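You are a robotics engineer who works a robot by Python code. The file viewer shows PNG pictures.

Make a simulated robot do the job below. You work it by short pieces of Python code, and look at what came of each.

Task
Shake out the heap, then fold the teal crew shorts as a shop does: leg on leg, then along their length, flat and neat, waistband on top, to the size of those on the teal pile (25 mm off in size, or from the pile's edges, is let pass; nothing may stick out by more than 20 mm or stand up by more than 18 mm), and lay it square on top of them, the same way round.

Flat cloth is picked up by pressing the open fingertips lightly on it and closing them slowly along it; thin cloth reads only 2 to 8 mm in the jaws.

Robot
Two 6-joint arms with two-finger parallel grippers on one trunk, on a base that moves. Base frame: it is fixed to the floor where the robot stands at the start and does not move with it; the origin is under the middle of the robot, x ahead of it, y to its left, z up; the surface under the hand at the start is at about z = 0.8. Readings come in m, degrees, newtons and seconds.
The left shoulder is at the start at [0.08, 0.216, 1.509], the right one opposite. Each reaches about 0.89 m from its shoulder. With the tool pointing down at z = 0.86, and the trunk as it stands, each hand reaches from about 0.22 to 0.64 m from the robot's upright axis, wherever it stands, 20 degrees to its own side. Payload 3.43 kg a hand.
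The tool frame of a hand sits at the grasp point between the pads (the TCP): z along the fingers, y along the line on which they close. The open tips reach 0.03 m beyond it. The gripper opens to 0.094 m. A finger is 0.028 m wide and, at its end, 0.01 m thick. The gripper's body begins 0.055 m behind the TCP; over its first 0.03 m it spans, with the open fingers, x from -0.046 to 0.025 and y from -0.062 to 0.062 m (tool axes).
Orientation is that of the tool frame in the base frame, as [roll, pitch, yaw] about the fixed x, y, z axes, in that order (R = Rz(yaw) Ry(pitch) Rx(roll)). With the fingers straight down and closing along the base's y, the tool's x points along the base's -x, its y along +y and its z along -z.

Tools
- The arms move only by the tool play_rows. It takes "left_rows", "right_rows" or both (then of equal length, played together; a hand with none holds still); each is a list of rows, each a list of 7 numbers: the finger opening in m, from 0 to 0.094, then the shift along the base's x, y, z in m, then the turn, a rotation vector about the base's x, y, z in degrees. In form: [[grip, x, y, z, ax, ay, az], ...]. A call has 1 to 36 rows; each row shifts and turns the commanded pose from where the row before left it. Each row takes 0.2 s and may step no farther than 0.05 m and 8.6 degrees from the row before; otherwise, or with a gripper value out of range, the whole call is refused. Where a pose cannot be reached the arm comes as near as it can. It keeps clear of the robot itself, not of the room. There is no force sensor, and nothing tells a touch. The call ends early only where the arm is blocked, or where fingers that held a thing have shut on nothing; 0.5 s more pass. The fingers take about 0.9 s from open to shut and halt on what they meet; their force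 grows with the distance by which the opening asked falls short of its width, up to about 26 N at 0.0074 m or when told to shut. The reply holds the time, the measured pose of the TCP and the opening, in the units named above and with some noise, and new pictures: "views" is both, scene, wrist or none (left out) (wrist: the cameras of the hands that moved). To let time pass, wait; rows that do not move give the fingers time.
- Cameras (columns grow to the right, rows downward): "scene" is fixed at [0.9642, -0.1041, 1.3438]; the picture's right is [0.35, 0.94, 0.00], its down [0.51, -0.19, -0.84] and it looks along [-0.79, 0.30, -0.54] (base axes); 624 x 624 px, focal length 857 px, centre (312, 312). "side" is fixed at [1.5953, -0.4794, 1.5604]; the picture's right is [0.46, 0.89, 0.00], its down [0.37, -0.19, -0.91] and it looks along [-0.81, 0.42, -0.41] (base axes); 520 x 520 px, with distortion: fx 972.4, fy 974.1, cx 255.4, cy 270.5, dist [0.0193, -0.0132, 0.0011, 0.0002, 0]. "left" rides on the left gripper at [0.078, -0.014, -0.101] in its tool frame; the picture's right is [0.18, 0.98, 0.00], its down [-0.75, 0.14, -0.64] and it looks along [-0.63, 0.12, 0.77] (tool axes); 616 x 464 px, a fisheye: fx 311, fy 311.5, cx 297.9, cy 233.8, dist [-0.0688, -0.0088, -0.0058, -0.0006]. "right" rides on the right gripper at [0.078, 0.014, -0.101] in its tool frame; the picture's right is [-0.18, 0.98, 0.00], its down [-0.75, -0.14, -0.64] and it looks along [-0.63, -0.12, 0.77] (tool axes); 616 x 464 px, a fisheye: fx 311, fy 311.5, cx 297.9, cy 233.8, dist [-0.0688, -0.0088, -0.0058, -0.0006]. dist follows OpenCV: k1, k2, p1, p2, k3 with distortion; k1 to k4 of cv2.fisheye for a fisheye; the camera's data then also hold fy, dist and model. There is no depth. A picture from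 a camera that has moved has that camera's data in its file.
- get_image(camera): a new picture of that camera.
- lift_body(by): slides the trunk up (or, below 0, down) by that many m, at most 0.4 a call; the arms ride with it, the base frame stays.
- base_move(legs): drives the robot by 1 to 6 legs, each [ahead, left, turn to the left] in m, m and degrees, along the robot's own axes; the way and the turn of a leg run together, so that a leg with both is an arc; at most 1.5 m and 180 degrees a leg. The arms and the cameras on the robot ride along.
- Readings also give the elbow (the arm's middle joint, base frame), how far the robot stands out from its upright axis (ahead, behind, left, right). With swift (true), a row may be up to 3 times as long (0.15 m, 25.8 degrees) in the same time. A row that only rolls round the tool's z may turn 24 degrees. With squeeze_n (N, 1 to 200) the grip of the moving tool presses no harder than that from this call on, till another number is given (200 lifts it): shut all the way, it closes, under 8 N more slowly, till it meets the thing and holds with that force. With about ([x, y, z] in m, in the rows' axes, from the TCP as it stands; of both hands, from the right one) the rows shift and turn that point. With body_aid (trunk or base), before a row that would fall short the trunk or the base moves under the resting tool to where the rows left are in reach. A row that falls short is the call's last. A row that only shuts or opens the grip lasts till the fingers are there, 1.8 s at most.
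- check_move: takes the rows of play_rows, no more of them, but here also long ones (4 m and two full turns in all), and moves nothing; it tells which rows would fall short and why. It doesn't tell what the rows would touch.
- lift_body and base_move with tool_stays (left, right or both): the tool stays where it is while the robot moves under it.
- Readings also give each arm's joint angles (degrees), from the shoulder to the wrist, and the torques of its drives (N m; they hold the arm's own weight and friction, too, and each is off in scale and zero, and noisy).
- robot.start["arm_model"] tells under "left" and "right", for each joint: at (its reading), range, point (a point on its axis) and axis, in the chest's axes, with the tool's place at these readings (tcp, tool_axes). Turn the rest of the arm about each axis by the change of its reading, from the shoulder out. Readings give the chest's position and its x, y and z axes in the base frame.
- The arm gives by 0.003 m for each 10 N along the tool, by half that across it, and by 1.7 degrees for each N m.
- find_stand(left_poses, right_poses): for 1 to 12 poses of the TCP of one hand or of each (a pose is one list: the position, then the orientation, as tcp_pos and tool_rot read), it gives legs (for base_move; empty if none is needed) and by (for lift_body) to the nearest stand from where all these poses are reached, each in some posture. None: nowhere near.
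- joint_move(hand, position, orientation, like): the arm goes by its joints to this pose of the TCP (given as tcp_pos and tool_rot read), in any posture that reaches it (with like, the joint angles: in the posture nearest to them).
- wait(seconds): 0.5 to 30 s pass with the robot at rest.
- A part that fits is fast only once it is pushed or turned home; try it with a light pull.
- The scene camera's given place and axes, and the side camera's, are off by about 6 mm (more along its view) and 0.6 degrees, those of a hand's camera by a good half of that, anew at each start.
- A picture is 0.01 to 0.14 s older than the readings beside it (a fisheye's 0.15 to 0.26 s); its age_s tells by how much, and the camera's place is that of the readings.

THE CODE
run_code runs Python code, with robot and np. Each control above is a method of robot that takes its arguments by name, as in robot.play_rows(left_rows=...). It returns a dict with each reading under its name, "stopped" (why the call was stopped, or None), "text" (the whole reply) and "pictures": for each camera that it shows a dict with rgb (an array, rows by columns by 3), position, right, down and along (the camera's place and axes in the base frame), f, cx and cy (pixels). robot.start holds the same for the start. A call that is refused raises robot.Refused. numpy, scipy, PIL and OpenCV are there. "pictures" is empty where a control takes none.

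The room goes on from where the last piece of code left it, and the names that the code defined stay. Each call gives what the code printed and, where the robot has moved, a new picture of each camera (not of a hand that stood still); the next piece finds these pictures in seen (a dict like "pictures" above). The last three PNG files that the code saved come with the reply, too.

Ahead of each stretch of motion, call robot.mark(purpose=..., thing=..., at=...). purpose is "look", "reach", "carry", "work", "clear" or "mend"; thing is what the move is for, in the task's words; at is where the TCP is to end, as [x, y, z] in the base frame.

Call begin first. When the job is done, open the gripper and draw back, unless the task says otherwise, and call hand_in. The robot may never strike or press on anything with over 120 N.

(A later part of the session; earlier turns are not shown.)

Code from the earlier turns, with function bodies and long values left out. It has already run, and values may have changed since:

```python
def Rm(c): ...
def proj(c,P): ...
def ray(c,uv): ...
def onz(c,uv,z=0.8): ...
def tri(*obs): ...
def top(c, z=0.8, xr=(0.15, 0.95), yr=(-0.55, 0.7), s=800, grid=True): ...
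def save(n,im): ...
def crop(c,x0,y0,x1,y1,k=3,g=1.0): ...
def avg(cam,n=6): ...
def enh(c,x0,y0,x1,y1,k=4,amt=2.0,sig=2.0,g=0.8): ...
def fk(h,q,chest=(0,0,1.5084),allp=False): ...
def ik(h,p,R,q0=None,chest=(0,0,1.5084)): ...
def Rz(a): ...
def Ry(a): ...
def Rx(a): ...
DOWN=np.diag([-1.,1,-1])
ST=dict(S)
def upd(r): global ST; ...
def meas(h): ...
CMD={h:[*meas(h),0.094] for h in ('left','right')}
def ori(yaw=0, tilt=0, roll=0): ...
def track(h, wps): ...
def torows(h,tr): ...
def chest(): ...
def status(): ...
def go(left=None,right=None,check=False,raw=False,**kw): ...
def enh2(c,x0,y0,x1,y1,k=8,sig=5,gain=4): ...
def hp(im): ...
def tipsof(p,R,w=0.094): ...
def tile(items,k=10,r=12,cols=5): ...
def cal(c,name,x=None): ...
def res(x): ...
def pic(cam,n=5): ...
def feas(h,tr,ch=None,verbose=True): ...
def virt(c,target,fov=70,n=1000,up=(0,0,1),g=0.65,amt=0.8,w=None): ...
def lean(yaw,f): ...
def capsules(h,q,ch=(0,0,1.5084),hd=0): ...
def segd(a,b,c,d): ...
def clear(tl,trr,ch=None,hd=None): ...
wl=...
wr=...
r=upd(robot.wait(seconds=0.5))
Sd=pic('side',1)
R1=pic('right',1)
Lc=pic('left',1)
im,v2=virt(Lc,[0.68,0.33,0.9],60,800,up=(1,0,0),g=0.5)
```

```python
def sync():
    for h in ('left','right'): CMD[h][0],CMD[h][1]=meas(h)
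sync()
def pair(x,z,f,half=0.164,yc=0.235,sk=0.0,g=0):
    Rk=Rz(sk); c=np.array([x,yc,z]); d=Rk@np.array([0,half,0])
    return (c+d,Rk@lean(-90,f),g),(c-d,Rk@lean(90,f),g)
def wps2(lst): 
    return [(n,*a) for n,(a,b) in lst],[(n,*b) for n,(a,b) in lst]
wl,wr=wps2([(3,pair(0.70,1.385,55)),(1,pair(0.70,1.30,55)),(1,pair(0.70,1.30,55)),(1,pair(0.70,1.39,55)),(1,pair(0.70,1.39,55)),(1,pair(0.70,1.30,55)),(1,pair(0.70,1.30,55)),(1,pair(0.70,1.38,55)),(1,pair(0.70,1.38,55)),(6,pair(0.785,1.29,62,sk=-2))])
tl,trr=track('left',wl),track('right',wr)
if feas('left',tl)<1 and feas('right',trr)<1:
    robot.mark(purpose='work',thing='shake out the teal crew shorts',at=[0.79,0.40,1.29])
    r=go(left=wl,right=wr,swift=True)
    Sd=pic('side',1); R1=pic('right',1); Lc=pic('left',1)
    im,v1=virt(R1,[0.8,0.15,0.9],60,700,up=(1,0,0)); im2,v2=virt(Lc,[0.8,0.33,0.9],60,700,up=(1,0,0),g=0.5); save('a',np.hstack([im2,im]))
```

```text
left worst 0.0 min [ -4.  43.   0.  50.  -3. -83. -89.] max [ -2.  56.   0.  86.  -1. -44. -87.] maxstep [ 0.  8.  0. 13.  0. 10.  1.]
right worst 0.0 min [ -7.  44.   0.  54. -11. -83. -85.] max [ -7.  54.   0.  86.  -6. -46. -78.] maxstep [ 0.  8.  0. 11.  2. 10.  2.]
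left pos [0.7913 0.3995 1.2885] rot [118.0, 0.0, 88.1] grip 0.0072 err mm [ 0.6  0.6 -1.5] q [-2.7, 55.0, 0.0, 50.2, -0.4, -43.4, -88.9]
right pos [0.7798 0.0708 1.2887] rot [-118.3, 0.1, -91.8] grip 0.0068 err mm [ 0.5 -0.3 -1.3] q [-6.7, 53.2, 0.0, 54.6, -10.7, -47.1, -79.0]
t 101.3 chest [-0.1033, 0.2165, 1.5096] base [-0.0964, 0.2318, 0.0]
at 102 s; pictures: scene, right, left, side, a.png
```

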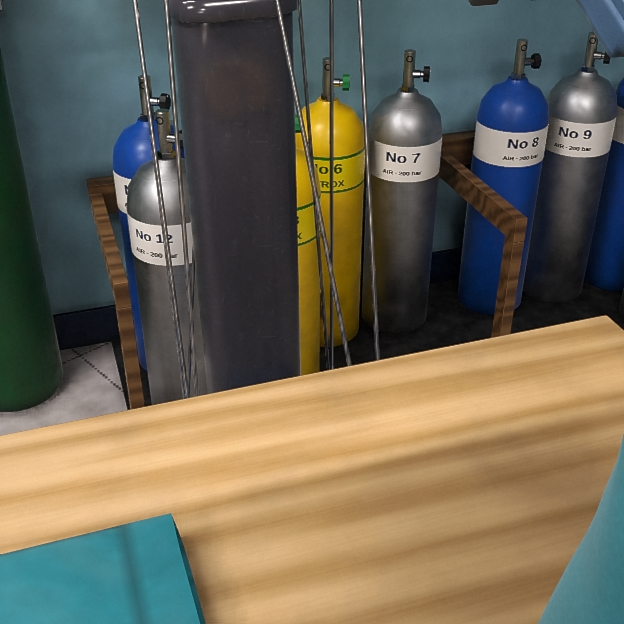

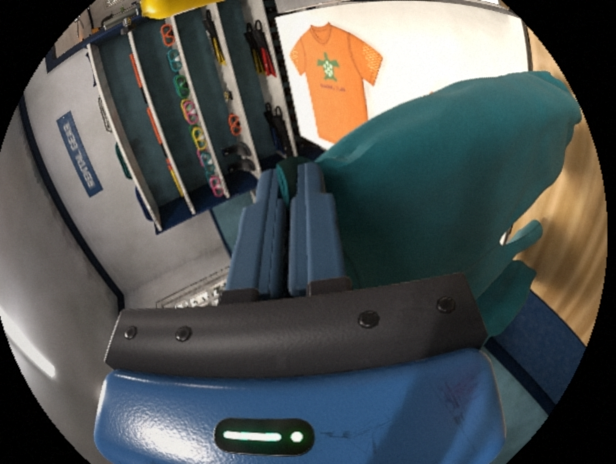

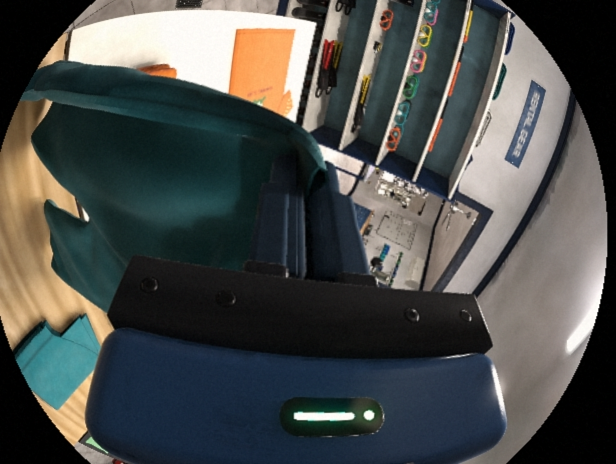

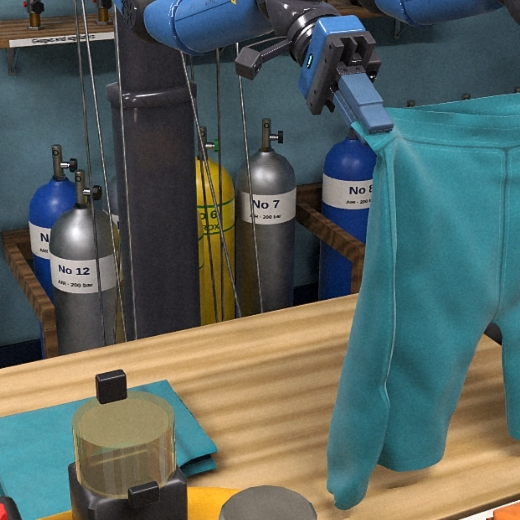

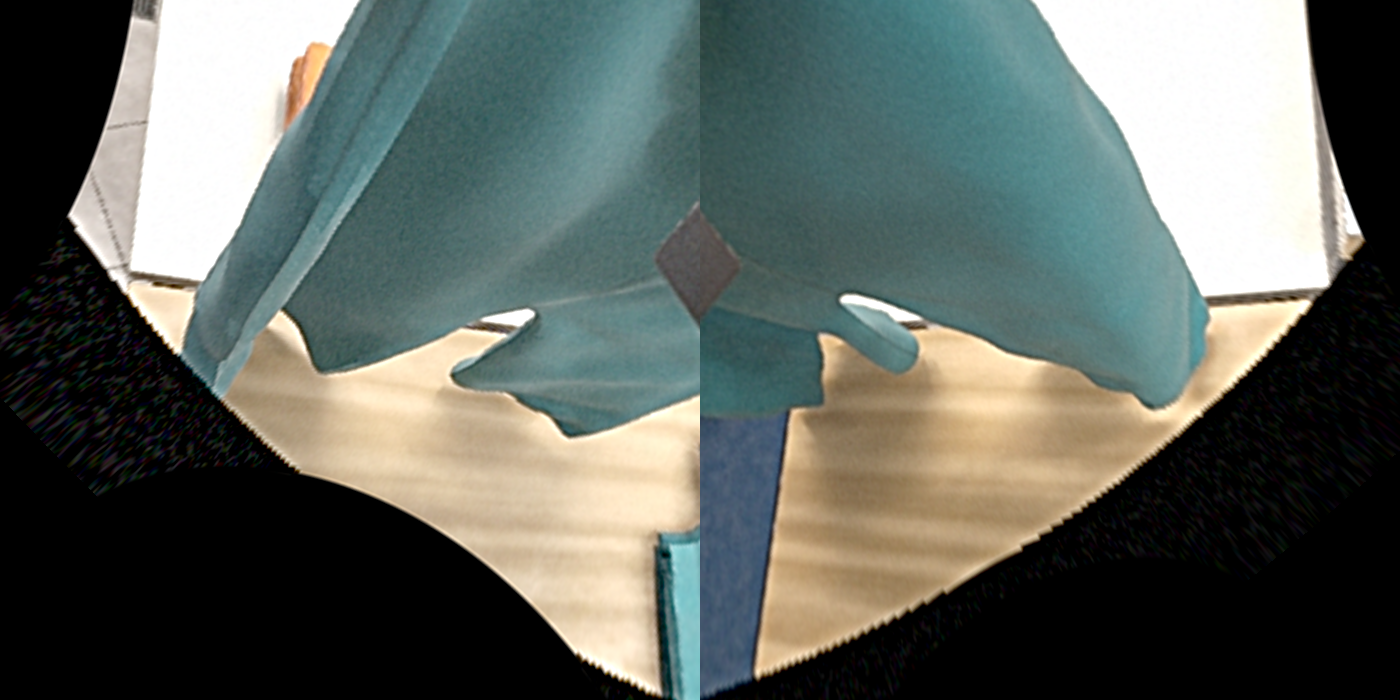

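```python
seq=[(2,pair(0.775,1.252,60,sk=-2)),(4,pair(0.69,1.222,56,sk=-2)),(4,pair(0.585,1.135,52,sk=-2))]
seq2=[(5,pair(0.45,1.0,52,sk=-2)),(4,pair(0.335,0.89,54,sk=-2)),(4,pair(0.262,0.842,55,sk=-2))]
wl,wr=wps2(seq+seq2); tl,trr=track('left',wl),track('right',wr)
if feas('left',tl)<1 and feas('right',trr)<1:
    robot.mark(purpose='work',thing='lay the teal crew shorts out flat',at=list(tl[-1][0]))
    r=go(left=tl[:12],right=trr[:12],raw=True)
```

```text
left worst 0.0 min [-12. -25.   0.  50. -76. -61. -89.] max [ -2.  54.   0. 100.  -1.  -9.  -8.] maxstep [ 1.  5.  0.  8. 19.  7. 20.]
right worst 0.0 min [-34. -24.   0.  53. -76. -62. -79.] max [ -7.  52.   0. 100. -10. -26.   6.] maxstep [ 3.  5.  0.  8. 10.  5. 12.]
left pos [0.5372 0.3994 1.0836] rot [127.9, 0.0, 88.1] grip 0.0072 err mm [-0.2  0.5  0.3] q [-4.5, 7.7, 0.0, 97.8, -1.9, -53.7, -86.9]
right pos [0.5267 0.071  1.0837] rot [-127.9, -0.3, -91.7] grip 0.0065 err mm [ 0.7 -0.1  0.4] q [-10.5, 6.9, 0.0, 99.5, -12.3, -55.9, -76.0]
t 104.9 chest [-0.1058, 0.2163, 1.5097] base [-0.0965, 0.2318, 0.0]
at 105 s; pictures: scene, right, left, side
```

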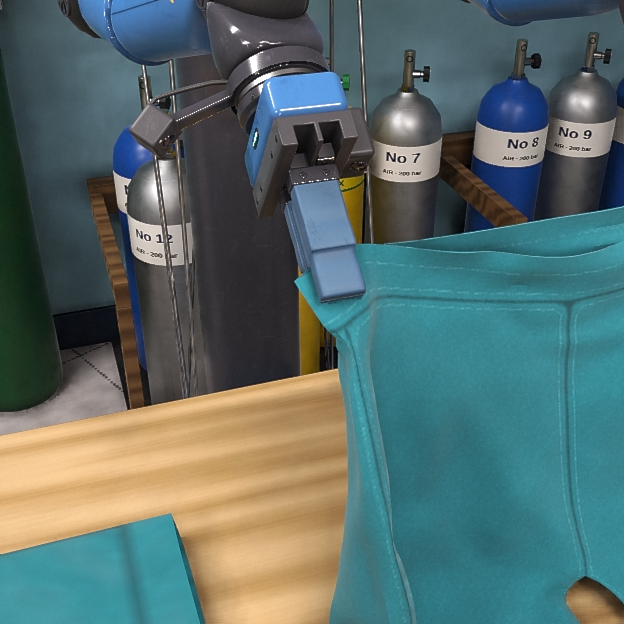

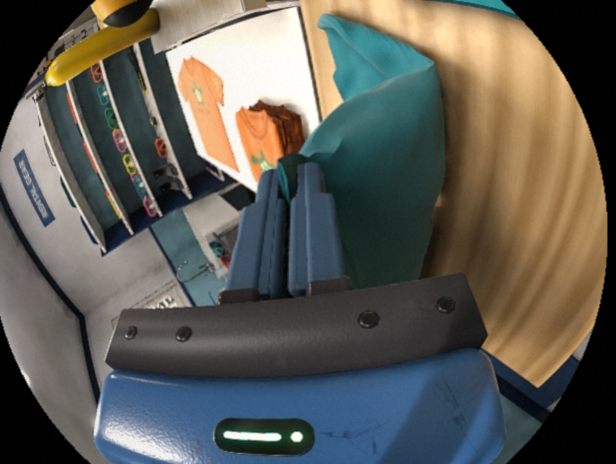

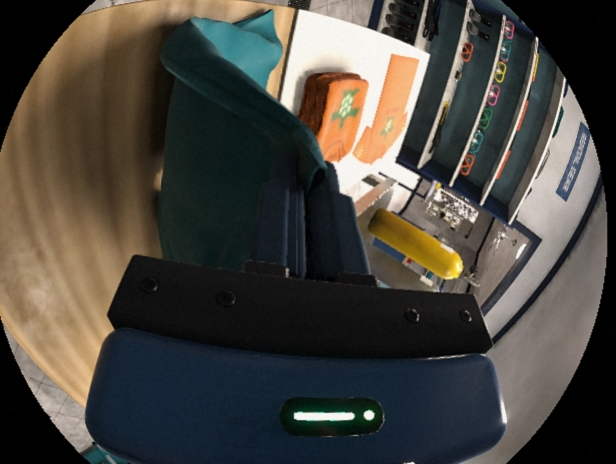

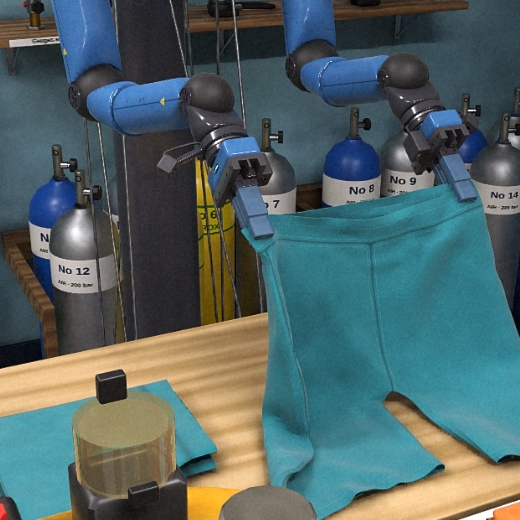

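```python
Sd=pic('side',3); R1=pic('right',3); Lc=pic('left',3)
a=top(Lc,0.81,(0.45,0.92),(0.22,0.6),1700); b=top(R1,0.81,(0.45,0.92),(-0.13,0.25),1700)
save('a',(255*(np.hstack([a,b])/255.)**0.6).astype(np.uint8)); save('b',enh(Sd,240,300,520,520,4,1.0,2,0.8))
```

```text
at 106 s; pictures: a.png, b.png
```

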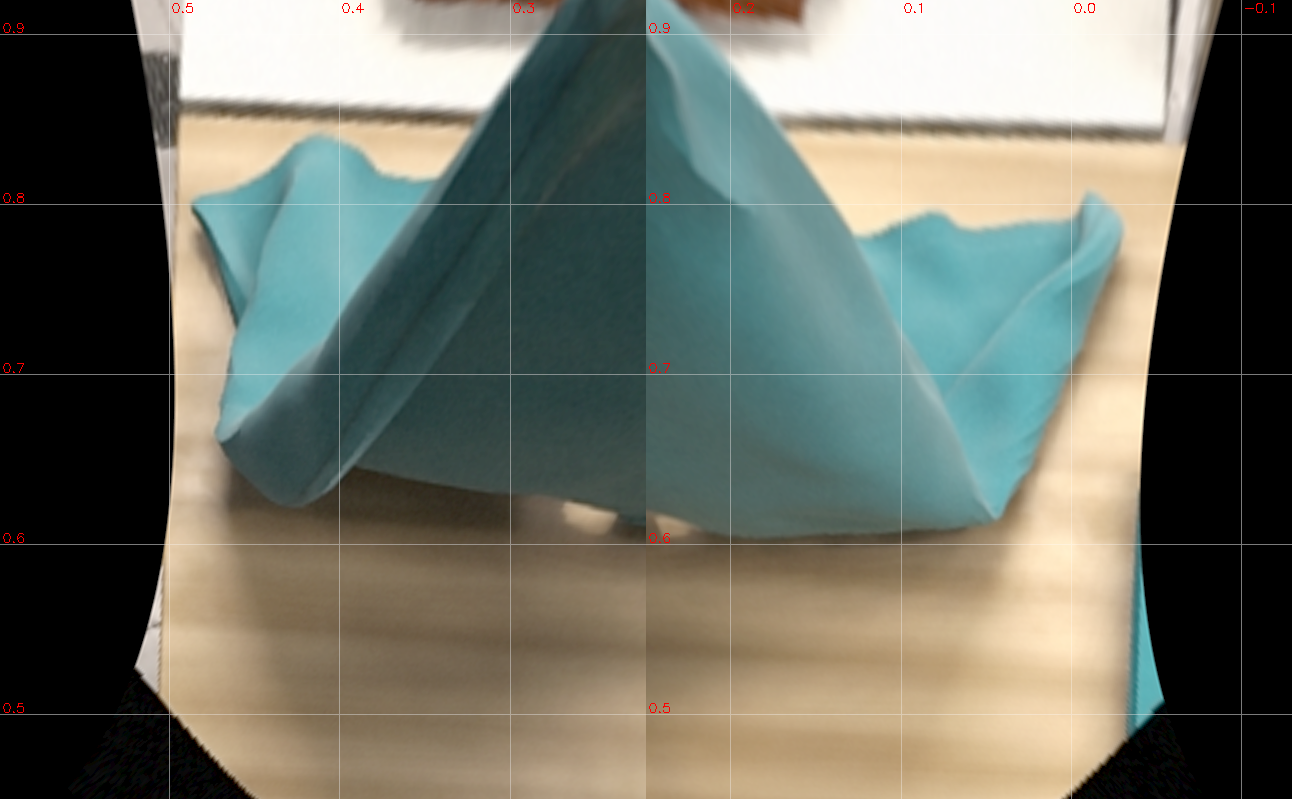

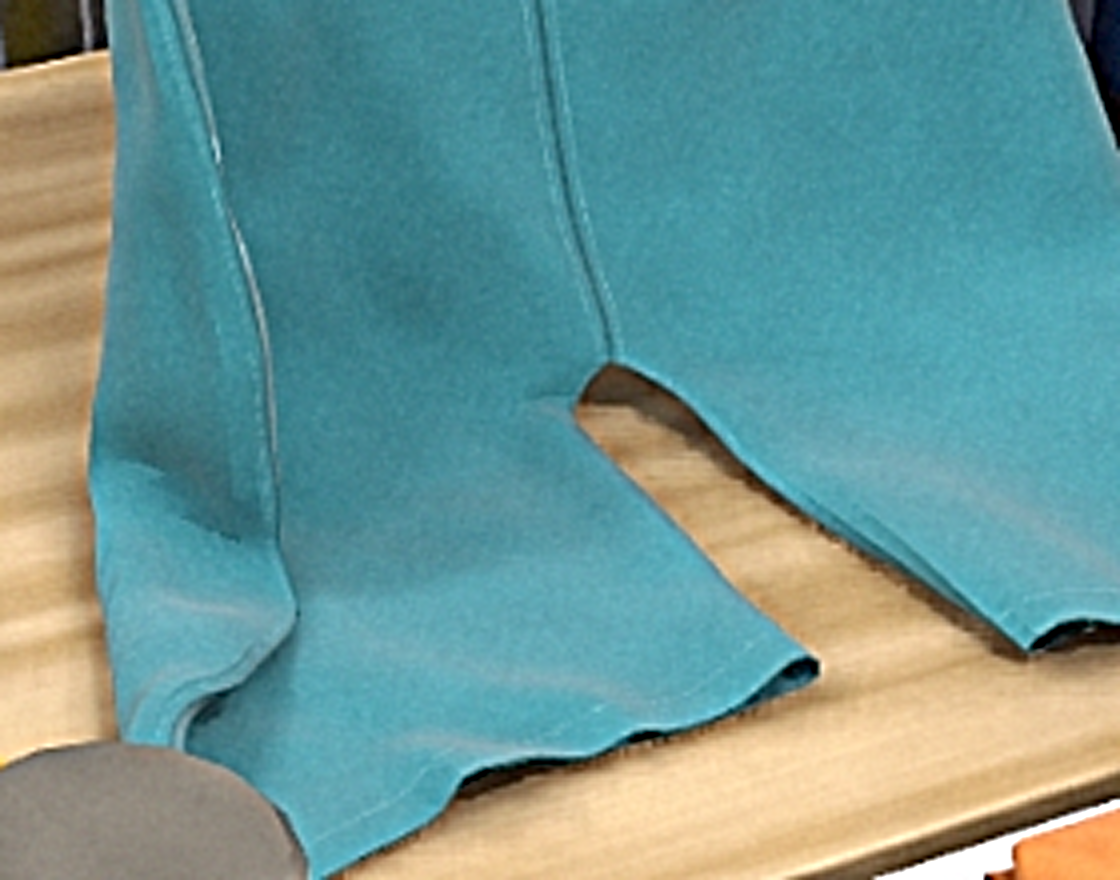

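```python
r=go(left=tl[12:],right=trr[12:],raw=True)
Sd=pic('side',3); R1=pic('right',3); Lc=pic('left',3); Sc=pic('scene',3)
save('a',top(Sd,0.805,(0.2,0.9),(-0.15,0.6),1300))
```

```text
left pos [0.2692 0.4004 0.8394] rot [125.0, -0.1, 88.0] grip 0.0072 err mm [ 1.5  1.5 -2.6] q [-14.5, -23.9, 0.0, 79.6, -81.1, -9.9, -1.3]
right pos [0.2581 0.0709 0.8418] rot [-125.0, 0.0, -92.0] grip 0.0065 err mm [ 1.8 -0.2 -0.2] q [-31.9, -24.0, 0.0, 81.1, -75.7, -28.5, 4.7]
t 109.6 chest [-0.1057, 0.2163, 1.5097] base [-0.0965, 0.2318, 0.0]
at 110 s; pictures: scene, right, left, side, a.png
```

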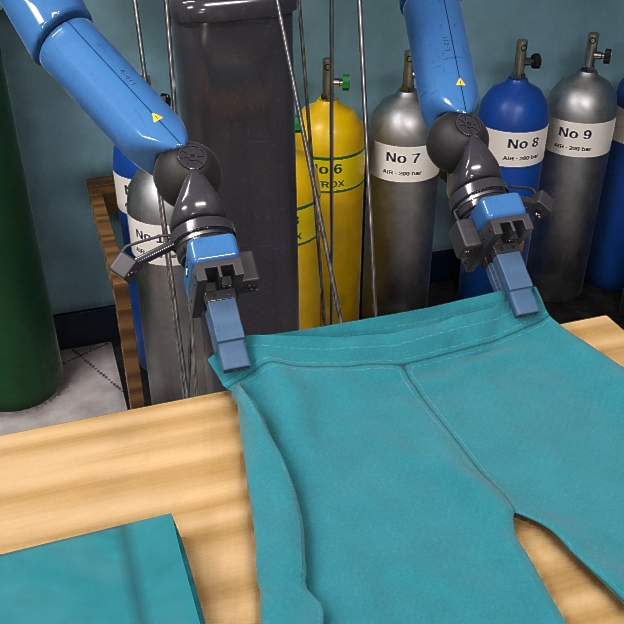

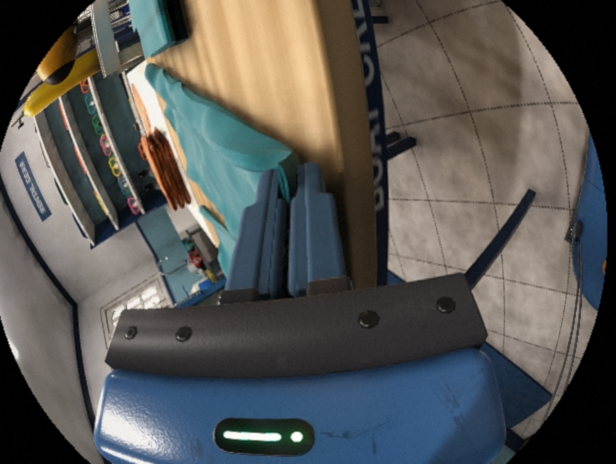

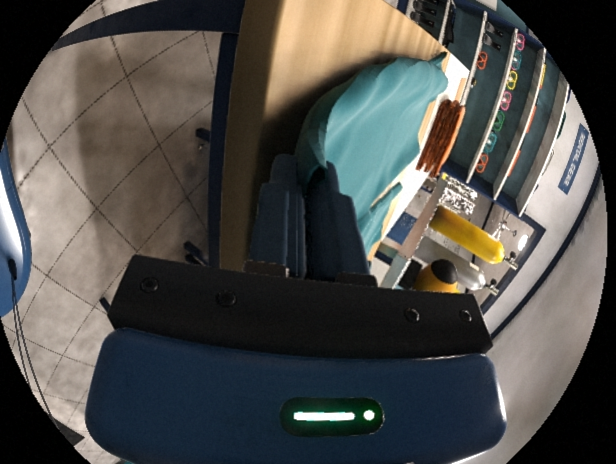

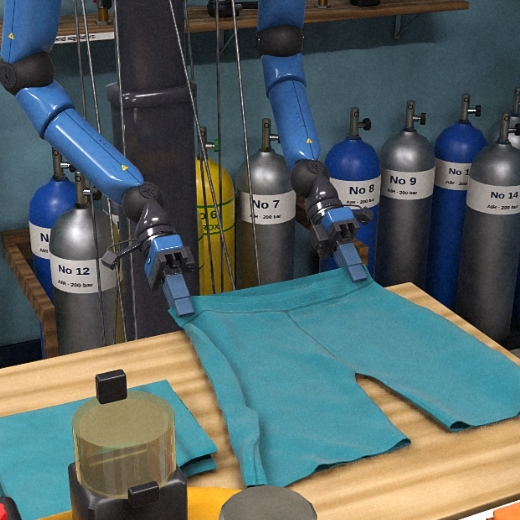

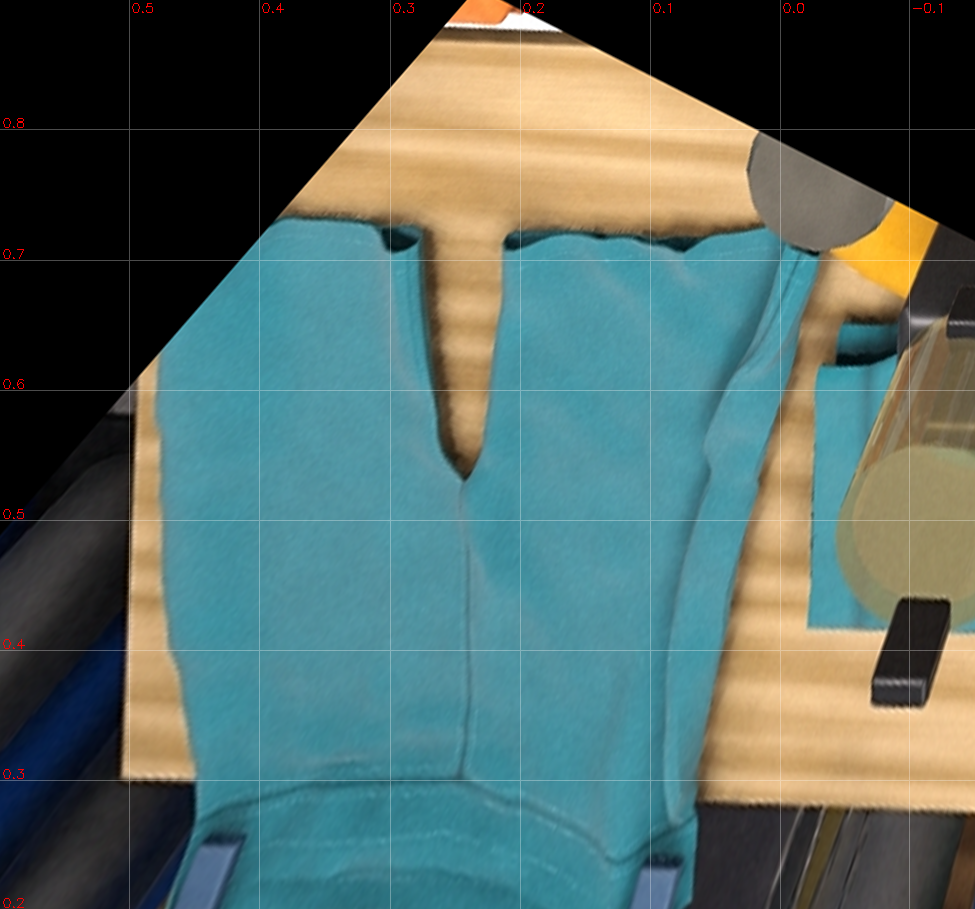

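```python
save('a',(255*(top(Lc,0.0,(-0.3,0.9),(-0.8,1.0),550)/255.)**0.6).astype(np.uint8)); save('b',(255*(top(R1,0.0,(-0.3,0.9),(-0.6,1.2),550)/255.)**0.6).astype(np.uint8))
print(Lc['position'],R1['position'])
for uv in [(531,190),(480,265)]: print(onz(R1,uv,0))
for uv in [(10,160),(28,230),(31,260),(20,295)]: print([onz(Lc,uv,z)[:2].round(2) for z in (0,0.1,0.2,0.3)])
for uv in [(588,135),(575,200),(573,250),(585,295)]: print([onz(R1,uv,z)[:2].round(2) for z in (0,0.1,0.2,0.3)])
a,_=virt(Lc,[0.6,0.4,0.8],70,900,w=1200,g=0.6); save('c',a[250:650])
```

```text
[0.18190711 0.48013745 0.88583022] [ 0.16455912 -0.00609183  0.88313883]
[0.32823507 0.46092165 0.        ]
[4.63039388e-01 8.69351804e-01 1.11022302e-16]
[array([0.13, 0.2 ]), array([0.14, 0.24]), array([0.14, 0.27]), array([0.15, 0.3 ])]
[array([ 0.12, -0.05]), array([0.13, 0.01]), array([0.14, 0.07]), array([0.14, 0.13])]
[array([ 0.08, -0.15]), array([ 0.09, -0.08]), array([ 0.11, -0.01]), array([0.12, 0.06])]
[array([-0.04, -0.24]), array([-0.02, -0.16]), array([ 0.01, -0.08]), array([0.03, 0.  ])]
[array([0.14, 0.19]), array([0.14, 0.17]), array([0.14, 0.15]), array([0.15, 0.13])]
[array([0.15, 0.41]), array([0.15, 0.37]), array([0.16, 0.32]), array([0.16, 0.27])]
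[array([0.1 , 0.58]), array([0.11, 0.51]), array([0.11, 0.44]), array([0.12, 0.38])]
[array([-0.04,  0.7 ]), array([-0.02,  0.62]), array([0.  , 0.54]), array([0.03, 0.46])]
at 110 s; pictures: a.png, b.png, c.png
```

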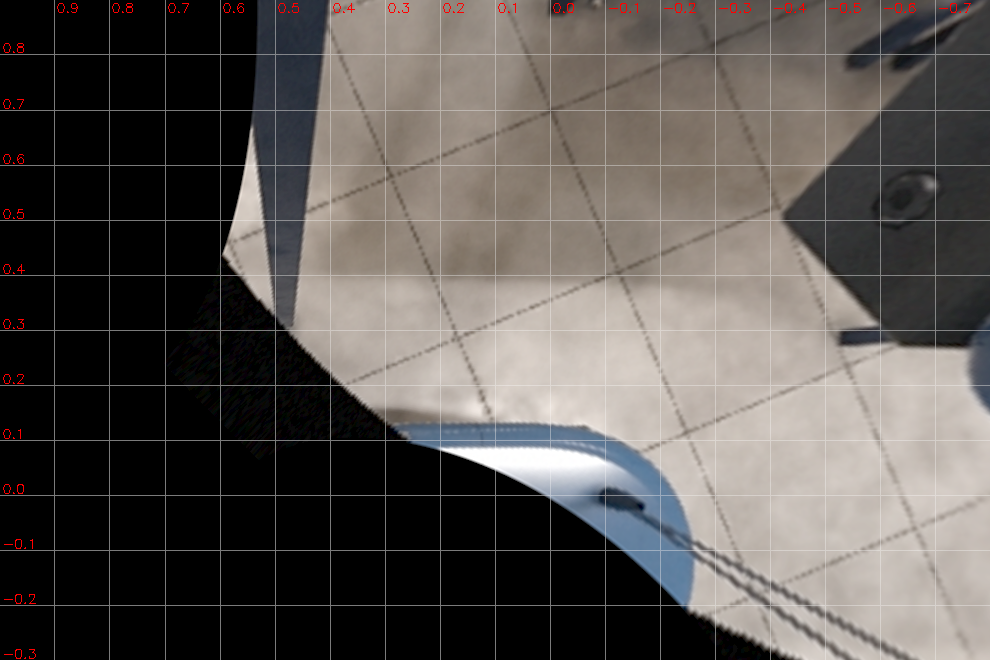

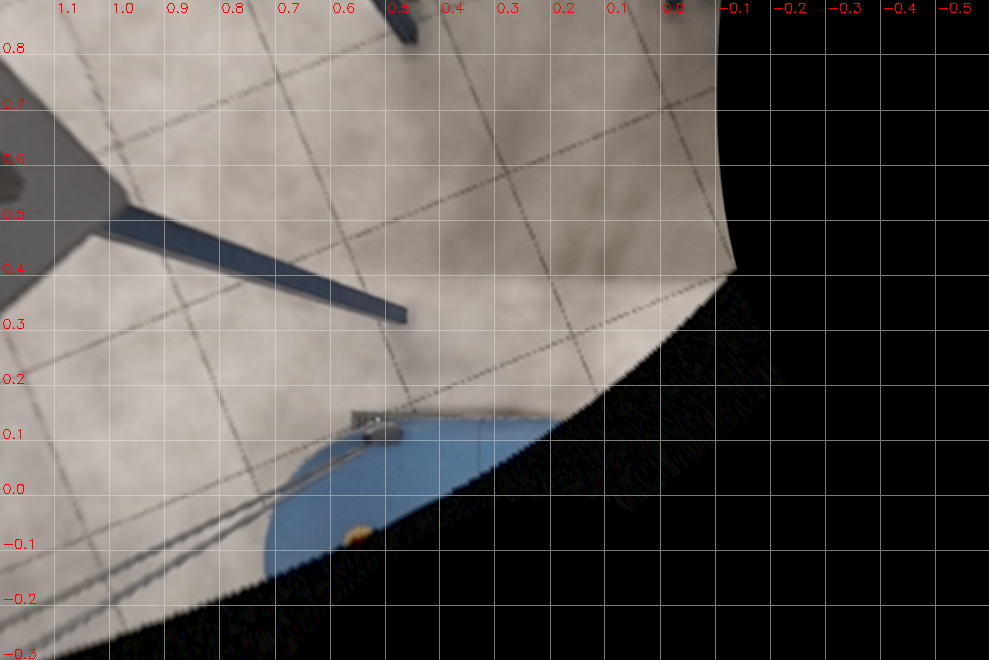

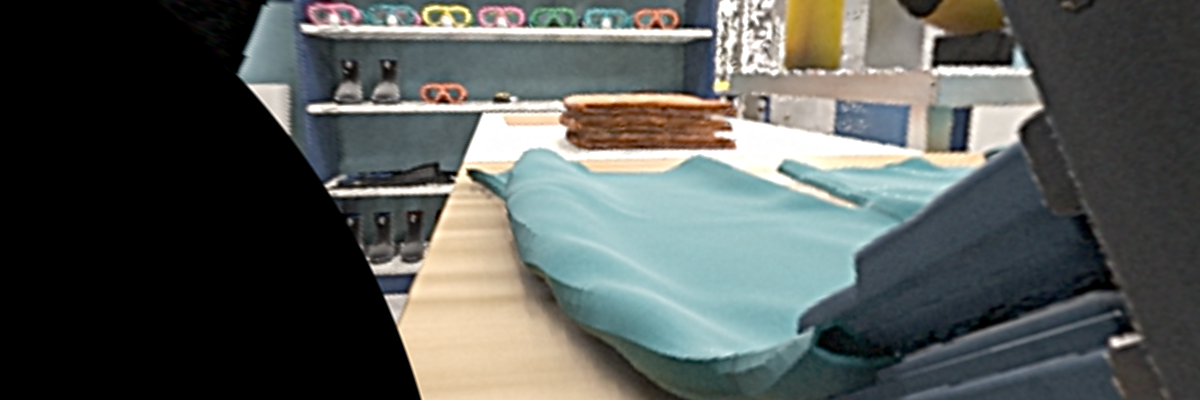

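```python
def aik(h,p,R,b):
    bx,by,hd,dz=b; Rb=Rz(hd); s=1 if h=='left' else -1
    sh=np.array([bx,by,1.5084+dz])+Rb@np.array([0.0796,s*0.2156,0]); W=p-0.205*R[:,2]
    d=Rb.T@(W-sh); a=np.arctan2(d[1],d[0]); r=np.hypot(d[0],d[1]); D=np.hypot(r,d[2]); l1,l2=0.3643,0.3197
    m=[(0.678-D)]
    D=min(D,0.683); al=np.arccos(np.clip((l1*l1+D*D-l2*l2)/(2*l1*D),-1,1)); t1=np.arctan2(r,-d[2])-al
    u=np.array([np.cos(a),np.sin(a),0]); E=sh+Rb@(u*l1*np.sin(t1)+[0,0,-l1*np.cos(t1)])
    f=W-E; f/=np.linalg.norm(f); fl=Rb.T@f; e=np.arctan2(fl[2],fl@u)+np.radians(6.63)
    fa=Rb@(u*np.cos(e)+[0,0,np.sin(e)]); q6=np.degrees(np.arccos(np.clip(fa@R[:,2],-1,1)))
    q2=np.degrees(t1)-5.86; q4=np.degrees(e)+90-q2
    m+=[(113-q6)*.003,(145-q4)*.003,(q2+64)*.003,(100-abs(np.degrees(a)))*.003,r-0.10,E[2]-0.88 if E[0]>0.2 else 1]
    cam=p+R@np.array([0.085,0,-0.105])
    caps=[(sh,E,.055),(E,W,.05),(W,p-R[:,2]*.11,.05),(p+R@[0,-.04,-.08],p+R@[0,.04,-.08],.04),(cam,cam,.025),(p-R[:,2]*.05,p+R[:,2]*.02,.022)]
    return min(m),caps,m
_t=np.linspace(0,1,7)[:,None]
def cloud(caps): return np.vstack([a+(b-a)*_t for a,b,r in caps]),np.repeat([c[2] for c in caps],7)
def gap(c1,c2):
    A,ra=cloud(c1);B,rb=cloud(c2); return (np.linalg.norm(A[:,None]-B[None],axis=2)-ra[:,None]-rb[None]).min()
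def legclear(b):
    out=[]
    for leg in ([0.325,0.475],[0.28,-0.55]):
        d=Rz(b[2]).T@np.array([leg[0]-b[0],leg[1]-b[1],0]); e=np.array([max(d[0]-0.125,0,-0.21-d[0]),max(abs(d[1])-0.185,0)])
        out.append(np.linalg.norm(e)-0.12-0.022)
    return min(out)
def foldtr(par,n=7):
    ps0,ps1,ln,fx0,fx1,fy1=par; out=[]
    for s in np.linspace(0,1,n):
        a=np.pi*s
        pn=np.array([0.245,0.243+0.163*np.cos(a),0.82+0.14*np.sin(a)]); Rn=Rz(ps0+(ps1-ps0)*s)@lean(90-180*s,ln)
        pf=np.array([0.695,0.24+0.26*np.cos(a),0.835+0.215*np.sin(a)]); Rf=Ry(-(fx0+(fx1-fx0)*s))@Rx(-fy1*s)@DOWN
        out.append((pf,Rf,pn,Rn))
    return out
def score(b,par,v=False):
    ms=[]
    for pf,Rf,pn,Rn in foldtr(par):
        m1,c1,_=aik('left',pf,Rf,b); m2,c2,_=aik('right',pn,Rn,b); g=gap(c1,c2)-0.02; ms.append((m1,m2,g))
    if v: print(np.round(ms,3),legclear(b))
    return min(np.min(ms),legclear(b)-0.03)
from scipy.optimize import differential_evolution
import time; t0=time.time()
s=differential_evolution(lambda x:-score(x[:4],x[4:]),[(-0.12,0.15),(0.0,0.6),(-60,0),(-0.35,0),(-20,35),(-35,20),(50,75),(0,20),(0,30),(30,55)],popsize=8,maxiter=40,seed=1,polish=False)
print(s.x.round(3),-s.fun,time.time()-t0); score(s.x[:4],s.x[4:],True)
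```

```text
[ -0.056   0.126 -22.951  -0.165  28.014  14.917  50.578  17.871  29.979
  31.685] 0.02474264561248396 5.91492223739624
[[0.028 0.026 0.105]
 [0.067 0.027 0.042]
 [0.032 0.035 0.037]
 [0.031 0.05  0.052]
 [0.065 0.06  0.047]
 [0.087 0.068 0.063]
 [0.025 0.102 0.125]] 0.1568146958183336
at 110 s; pictures: none, as the robot has not moved
```

```python
for hd in (0,-10,-20,-30,-40):
    s=differential_evolution(lambda x:-score([x[0],x[1],hd,x[2]],x[3:]),[(-0.12,0.15),(0.0,0.6),(-0.35,0),(-10,25),(-25,20),(52,75),(0,15),(0,30),(30,55)],popsize=8,maxiter=45,seed=2,polish=False)
    print(hd,s.x.round(3),round(-s.fun,3))
```

```text
0 [ 4.0000e-03  9.3000e-02 -1.9600e-01  2.0440e+01 -6.4160e+00  5.2487e+01
  1.4977e+01  2.9988e+01  3.0370e+01] 0.023
-10 [-1.6000e-02  1.0800e-01 -1.7200e-01  2.4086e+01 -7.1530e+00  5.2783e+01
  1.3785e+01  2.9845e+01  3.1132e+01] 0.023
-20 [-4.8000e-02  1.3400e-01 -1.7400e-01  2.4453e+01  1.7975e+01  5.6359e+01
  1.4801e+01  2.9938e+01  3.2019e+01] 0.023
-30 [-0.084  0.156 -0.181 24.806 19.576 56.471 14.545 29.844 30.062] 0.023
-40 [-0.113  0.195 -0.193 23.973 10.734 64.893 13.973 29.943 34.008] 0.021
at 110 s; pictures: none, as the robot has not moved
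```

```python
def azim(h,p,R,b):
    Rb=Rz(b[2]); s=1 if h=='left' else -1
    d=Rb.T@(p-0.205*R[:,2]-np.array([b[0],b[1],0]))-np.array([0.0796,s*0.2156,0]); return -s*np.degrees(np.arctan2(d[1],d[0]))
def score2(b,par,lim=62):
    return min(score(b,par),min((lim-azim('right',pn,Rn,b))*.003 for pf,Rf,pn,Rn in foldtr(par)))
for hd in (10,0,-10,-20,-30):
    s=differential_evolution(lambda x:-score2([x[0],x[1],hd,x[2]],x[3:]),[(-0.14,0.15),(0.0,0.6),(-0.35,0),(-10,30),(-25,20),(45,75),(0,20),(0,40),(25,55)],popsize=8,maxiter=50,seed=2,polish=False)
    print(hd,[float(v) for v in s.x.round(3)],round(-s.fun,3))
```

```text
10 [-0.078, 0.102, -0.322, 28.368, 10.982, 46.514, 19.821, 38.473, 28.659] -0.025
0 [-0.117, 0.129, -0.344, 29.667, 13.346, 45.479, 17.807, 39.382, 28.372] -0.023
-10 [-0.124, 0.215, -0.35, 29.977, 9.676, 46.044, 5.191, 39.621, 33.025] -0.023
-20 [-0.114, 0.299, -0.346, 29.849, -8.517, 45.038, 19.318, 39.86, 30.618] -0.021
-30 [-0.096, 0.375, -0.344, 29.762, 15.908, 45.226, 16.452, 38.783, 42.26] -0.013
at 110 s; pictures: none, as the robot has not moved
```

```python
def emul(b,poses):
    # poses as seen from base b -> equivalent poses from the present stand
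    Rc=np.array(ST['chest axes']).T; out=[]
    for p,R in poses:
        Rb=Rz(b[2]); out.append((chest()+Rc@(Rb.T@(p-np.array([b[0],b[1],1.5084+b[3]]))),Rc@Rb.T@R,0.05))
    return out
cands={}
for hd in (-10,-20,-30,-38):
    s=differential_evolution(lambda x:-score2([x[0],x[1],hd,x[2]],x[3:],85),[(-0.14,0.15),(0.0,0.6),(-0.35,0),(-10,28),(-25,20),(48,75),(0,15),(0,35),(25,55)],popsize=8,maxiter=60,seed=2,polish=False)
    b=[s.x[0],s.x[1],hd,s.x[2]]; cands[hd]=(b,s.x[3:])
    print(hd,[float(v) for v in s.x.round(3)],round(-s.fun,3))
    T=foldtr(s.x[3:],9); el=emul(b,[(t[0],t[1]) for t in T]); er=emul(b,[(t[2],t[3]) for t in T])
    try: print(robot.check_move(left_rows=torows('left',el),right_rows=torows('right',er))['text'])
    except Exception as e: print(e)
```

```text
-10 [-0.088, 0.136, -0.285, 27.894, 4.044, 53.598, 14.626, 34.953, 29.236] 0.012
right hand would fall short: row 1, 2, 3, 4, 5, 6, 7, 8 (row 1: the arm would meet the robot's body; short by 0.389 m and 29.0 degrees; another posture of the arm reaches the last pose; with body_aid the robot looks for a place from which the rows are in reach)
-20 [-0.122, 0.168, -0.306, 27.764, 17.629, 54.21, 13.576, 33.28, 26.721] 0.013
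right hand would fall short: row 1, 2, 3, 4, 5, 6 (row 1: the arm would meet the robot's body; short by 0.424 m and 36.0 degrees; another posture of the arm reaches the last pose; with body_aid the robot looks for a place from which the rows are in reach)
-30 [-0.137, 0.217, -0.29, 27.902, 6.161, 49.45, 14.465, 34.977, 29.467] 0.013
right hand would fall short: row 1, 2, 3, 4, 5, 6, 7 (row 1: the arm would meet the robot's body; short by 0.427 m and 44.0 degrees; another posture of the arm reaches the last pose; with body_aid the robot looks for a place from which the rows are in reach)
-38 [-0.134, 0.263, -0.263, 27.221, -7.029, 48.012, 14.758, 34.497, 28.593] 0.011
right hand would fall short: row 1, 2, 3, 4, 5, 6, 7 (row 1: the arm would meet the robot's body; short by 0.42 m and 49.0 degrees; another posture of the arm reaches the last pose; with body_aid the robot looks for a place from which the rows are in reach)
at 110 s; pictures: scene, side
```

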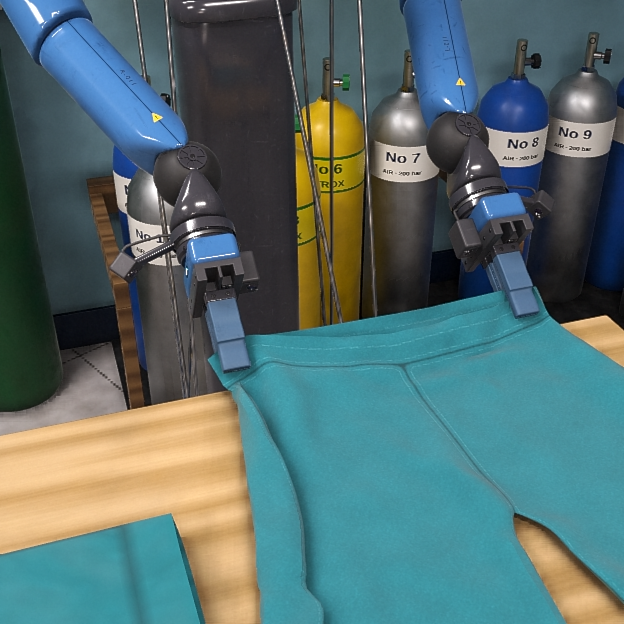

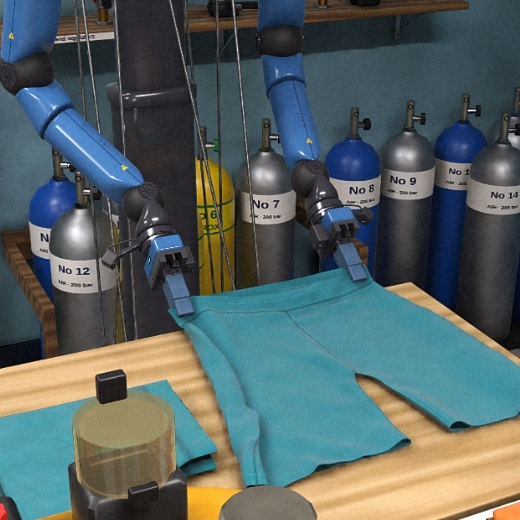

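```python
def chk(el,er):
    try: return robot.check_move(left_rows=torows('left',el),right_rows=torows('right',er))['text']
    except Exception as e: return str(e)
b,par=cands[-30]; T=foldtr(par,9)
el=emul(b,[(t[0],t[1]) for t in T]); er=emul(b,[(t[2],t[3]) for t in T])
cur=tuple(CMD['right'])
print(chk([el[0]]*10,[cur]+er[::-1]))
print([round(azim('right',t[2],t[3],b)) for t in T[::-1]])
print(chk([el[0]]*2,[cur,er[-1]]))
print(chk([el[0]]+el[::-1][:1],[cur,cur]))
```

```text
right hand would fall short: row 5, 6, 7, 8, 9, 10 (row 5: the arm would meet the robot's body; short by 0.019 m and 7.0 degrees; no clear posture reaches the last pose from here; it does with the base -0.141 m ahead and 0.141 to the left; with body_aid the robot looks for a place from which the rows are in reach)
[45, 46, 52, 59, 67, 74, 78, 80, 80]
every row is in reach
every row is in reach
at 110 s; pictures: scene, side
```

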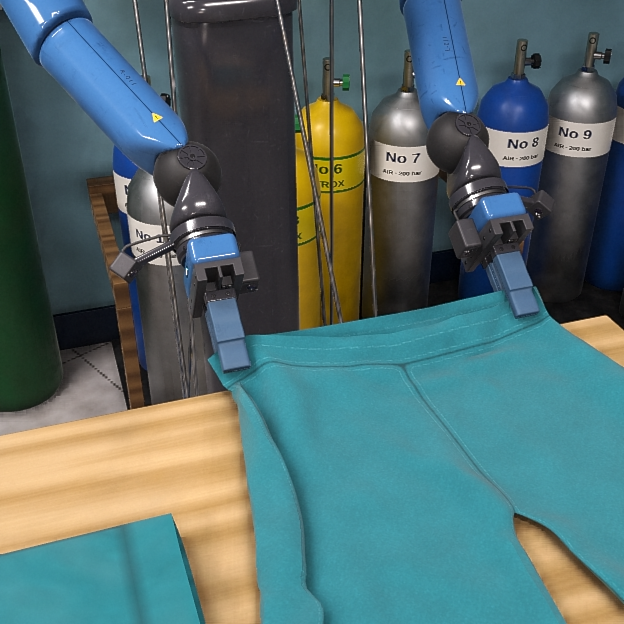

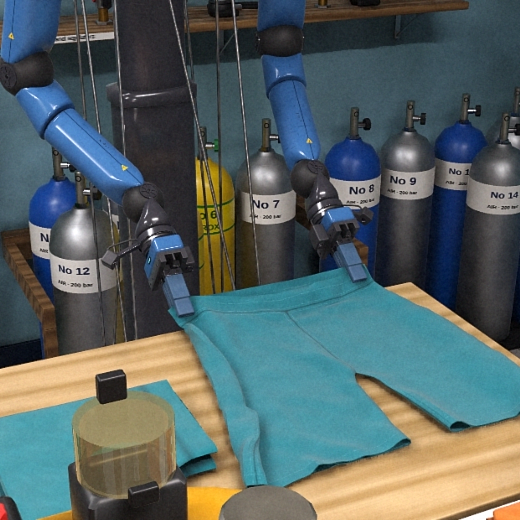

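```python
def legclear(b):
    out=[]
    for leg in ([0.325,0.475],[0.28,-0.55],[0.835,0.455]):
        d=Rz(b[2]).T@np.array([leg[0]-b[0],leg[1]-b[1],0]); e=np.array([max(d[0]-0.125,0,-0.21-d[0]),max(abs(d[1])-0.185,0)])
        out.append(np.linalg.norm(e)-0.12-0.022)
    return min(out)
def sc_poses(b,T,swap=False,v=False):
    ms=[]
    for pf,Rf,pn,Rn in T:
        hf,hn=('right','left') if swap else ('left','right')
        m1,c1,_=aik(hf,pf,Rf,b); m2,c2,_=aik(hn,pn,Rn,b)
        ms.append((m1,m2,gap(c1,c2)-0.02,(52-azim(hn,pn,Rn,b))*.003,(52-azim(hf,pf,Rf,b))*.003))
    if v: print(np.round(ms,3),round(legclear(b),3))
    return min(np.min(ms),legclear(b)-0.03)
PB=[(-30,25),(-40,20),(45,75),(-15,15),(-10,35),(25,55)]
for hd in (-45,-55,-65,-75,-90):
    s=differential_evolution(lambda x:-sc_poses([x[0],x[1],hd,x[2]],foldtr(x[3:])),[(-0.12,0.7),(0.3,0.95),(-0.35,0)]+PB,popsize=8,maxiter=60,seed=2,polish=False)
    print('static',hd,[float(v) for v in s.x.round(3)],round(-s.fun,3))
for sw in (False,True):
  for nm,sl in (('first',slice(0,4)),('second',slice(3,7))):
    s=differential_evolution(lambda x:-sc_poses([x[0],x[1],x[2],-0.22],foldtr(x[3:])[sl],sw),[(-0.12,0.3),(-0.4,0.8),(0,60) if sw else (-60,0)]+PB,popsize=8,maxiter=60,seed=2,polish=False)
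    print(sw,nm,[float(v) for v in s.x.round(3)],round(-s.fun,3))
```

```text
static -45 [-0.043, 0.489, -0.292, 24.64, 0.155, 74.251, 14.837, 34.554, 48.966] -0.016
static -55 [-0.056, 0.509, -0.271, 24.9, 7.837, 74.966, 14.789, 34.971, 48.913] -0.012
static -65 [-0.059, 0.542, -0.259, 24.044, -11.846, 72.511, 14.907, 34.234, 45.673] -0.01
static -75 [-0.05, 0.571, -0.237, 24.81, -13.621, 74.231, 14.86, 34.831, 38.701] -0.007
static -90 [0.369, 0.766, -0.151, 8.802, -37.237, 46.423, 14.976, 27.686, 54.772] -0.006
False first [-0.11, 0.609, -50.289, 23.791, -13.328, 70.393, 14.392, 34.014, 54.581] 0.051
False second [-0.075, 0.415, -58.603, 24.946, 18.245, 73.762, 13.945, 34.448, 42.864] 0.018
True first [-0.081, 0.143, 59.92, -28.639, -38.892, 74.723, 14.873, 34.005, 51.746] -0.008
True second [-0.111, -0.035, 49.504, -6.51, -39.627, 74.111, 14.741, 34.988, 25.77] 0.029
at 110 s; pictures: none, as the robot has not moved
```

```python
def two(x,v=False):
    ps0,dps,ln,fx0,fx1,fy1=x[7:]; T=foldtr([ps0,-ps0+dps,ln,fx0,fx1,fy1],7)
    return min(sc_poses([*x[0:3],x[6]],T[:4],v=v),sc_poses([*x[3:6],x[6]],T[3:],v=v))
for hmax in (25,35,45,60):
    s=differential_evolution(lambda x:-two(x),[(-0.13,0.1),(0.3,0.75),(-hmax,0),(-0.13,0.1),(0.0,0.55),(-hmax,0),(-0.33,-0.1),(-20,20),(-10,10),(45,78),(0,15),(0,35),(25,55)],popsize=7,maxiter=110,seed=3,polish=False)
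    print(hmax,[float(v) for v in s.x.round(3)],round(-s.fun,3))
```

```text
25 [-0.125, 0.487, -23.201, -0.103, 0.315, -24.356, -0.318, 2.526, 9.943, 45.329, 14.681, 34.771, 34.763] -0.018
35 [-0.125, 0.508, -29.746, -0.093, 0.371, -34.889, -0.317, 18.141, 9.738, 45.354, 4.388, 34.636, 39.571] -0.003
45 [-0.094, 0.599, -42.645, -0.083, 0.418, -44.998, -0.312, 1.075, 10.0, 45.124, 14.674, 34.973, 47.191] 0.008
60 [-0.068, 0.719, -51.151, -0.081, 0.466, -59.736, -0.284, 14.414, 9.837, 63.106, 14.763, 34.9, 52.868] 0.012
at 110 s; pictures: none, as the robot has not moved
```

```python
def foldtr2(par,n=7):
    nx0,nx1,ny0,ny1,fx0,fx1,fy0,fy1=par; out=[]
    for s in np.linspace(0,1,n):
        a=np.pi*s
        pn=np.array([0.297,0.243+0.175*np.cos(a),0.835+0.14*np.sin(a)]); Rn=Ry(-(nx0+(nx1-nx0)*s))@Rx(-(ny0+(ny1-ny0)*s))@DOWN
        pf=np.array([0.695,0.24+0.255*np.cos(a),0.835+0.2*np.sin(a)]); Rf=Ry(-(fx0+(fx1-fx0)*s))@Rx(-(fy0+(fy1-fy0)*s))@DOWN
        out.append((pf,Rf,pn,Rn))
    return out
PB2=[(-10,20),(-15,30),(-5,12),(0,50),(-5,18),(0,30),(-5,12),(25,55)]
for hd in (-20,-30,-40,-50,-60):
    s=differential_evolution(lambda x:-sc_poses([x[0],x[1],hd,x[2]],foldtr2(x[3:])),[(-0.13,0.25),(0.1,0.8),(-0.35,0)]+PB2,popsize=7,maxiter=80,seed=2,polish=False)
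    print('static',hd,[float(v) for v in s.x.round(3)],round(-s.fun,3))
def two2(x,v=False):
    T=foldtr2(x[7:]); return min(sc_poses([*x[0:3],x[6]],T[:4],v=v),sc_poses([*x[3:6],x[6]],T[3:],v=v))
for hmax in (15,30,45):
    s=differential_evolution(lambda x:-two2(x),[(-0.13,0.1),(0.2,0.75),(-hmax,0),(-0.13,0.15),(0.0,0.55),(-hmax,0),(-0.33,-0.1)]+PB2,popsize=6,maxiter=110,seed=3,polish=False)
    print(hmax,[float(v) for v in s.x.round(3)],round(-s.fun,3))
```

```text
static -20 [-0.01, 0.313, -0.164, -9.639, 28.954, -4.89, 0.214, 5.317, 29.342, 9.327, 38.632] -0.034
static -30 [-0.017, 0.375, -0.172, -8.821, 29.312, -4.954, 1.072, -1.362, 29.473, 6.296, 36.074] -0.034
static -40 [-0.01, 0.488, -0.247, 19.419, 28.694, -4.884, 30.315, -1.495, 28.787, -0.595, 44.799] -0.031
static -50 [-0.019, 0.533, -0.26, 19.673, 28.545, -4.92, 25.063, 5.427, 29.93, 2.726, 45.153] -0.026
static -60 [-0.006, 0.596, -0.28, 19.523, 29.453, -4.012, 48.962, 16.112, 29.28, 8.435, 46.92] -0.021
15 [-0.02, 0.542, -11.289, 0.001, 0.282, -13.487, -0.195, 18.85, 27.788, -4.488, 0.03, 6.073, 28.674, 5.359, 34.946] -0.017
30 [-0.041, 0.584, -27.205, -0.035, 0.328, -29.445, -0.199, 18.637, 28.999, -3.85, 0.73, 17.229, 29.318, 5.012, 41.678] -0.009
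45 [-0.08, 0.574, -37.803, -0.056, 0.39, -44.602, -0.208, 18.158, 27.028, -3.619, 0.661, 3.382, 28.304, -1.648, 42.341] -0.005
at 110 s; pictures: none, as the robot has not moved
```

```python
def pose_pair(s,ps,ln,fx,fy,swap):
    a=np.pi*s
    pn=np.array([0.25,0.243+0.163*np.cos(a),0.825+0.13*np.sin(a)]); Rn=Rz(ps)@lean((-90 if swap else 90)-180*s,ln)
    pf=np.array([0.695,0.24+0.255*np.cos(a),0.835+0.2*np.sin(a)]); Rf=Ry(-fx)@Rx(-fy)@DOWN
    return pf,Rf,pn,Rn
for swap in (False,True):
  for s_,bnd in ((0,[(-20,20),(10,78) if swap else (45,78),(-5,20),(-10,10)]),(1,[(-20,20),(15,78),(0,42),(25,55)])):
    for hd in (0,15,30,45,60):
        h=hd if swap else -hd
        s=differential_evolution(lambda x:-sc_poses([x[0],x[1],h,x[2]],[pose_pair(s_,*x[3:],swap)],swap),[(-0.13,0.2),(-0.4,0.8),(-0.35,0)]+bnd,popsize=8,maxiter=80,seed=1,polish=False)
        print('Z' if swap else 'Y',s_,h,[float(v) for v in s.x.round(2)],round(-s.fun,3))
```

```text
Y 0 0 [-0.05, 0.49, -0.25, 19.83, 45.02, 19.98, 9.77] 0.017
Y 0 -15 [-0.09, 0.51, -0.3, 19.76, 75.0, 19.87, 9.98] 0.044
Y 0 -30 [-0.08, 0.58, -0.27, 19.98, 77.6, 19.67, 9.12] 0.077
Y 0 -45 [0.04, 0.75, -0.19, 12.4, 58.53, 19.98, 9.99] 0.101
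Y 0 -60 [0.06, 0.8, -0.15, -11.04, 72.54, 19.95, 9.75] 0.112
Y 1 0 [-0.03, 0.13, -0.25, 18.09, 15.19, 41.52, 26.59] 0.022
Y 1 -15 [-0.03, 0.2, -0.23, 19.94, 15.07, 41.74, 26.88] 0.038
Y 1 -30 [-0.07, 0.24, -0.29, 19.32, 77.65, 41.06, 27.74] 0.065
Y 1 -45 [-0.09, 0.29, -0.28, 19.65, 77.19, 41.38, 26.74] 0.069
Y 1 -60 [-0.1, 0.37, -0.29, 19.62, 77.03, 40.72, 28.16] 0.066
Z 0 0 [0.01, 0.34, -0.25, -19.78, 10.09, 19.91, -9.71] 0.009
Z 0 15 [0.04, 0.27, -0.21, -19.7, 10.13, 19.98, -9.79] 0.027
Z 0 30 [0.08, 0.21, -0.16, -19.79, 10.62, 20.0, -9.87] 0.048
Z 0 45 [0.1, 0.18, -0.14, -19.99, 25.73, 19.78, -9.72] 0.072
Z 0 60 [0.09, 0.14, -0.16, -19.79, 54.36, 19.72, -9.89] 0.106
Z 1 0 [-0.03, 0.03, -0.24, -19.35, 15.05, 41.89, 25.08] 0.024
Z 1 15 [0.04, -0.07, -0.17, -19.01, 15.33, 41.68, 25.02] 0.042
Z 1 30 [0.07, -0.12, -0.14, -19.31, 16.09, 39.27, 25.2] 0.062
Z 1 45 [-0.01, -0.14, -0.2, -19.98, 66.23, 41.86, 25.06] 0.091
Z 1 60 [-0.04, -0.21, -0.22, -19.83, 77.34, 41.7, 25.44] 0.086
at 110 s; pictures: none, as the robot has not moved
```

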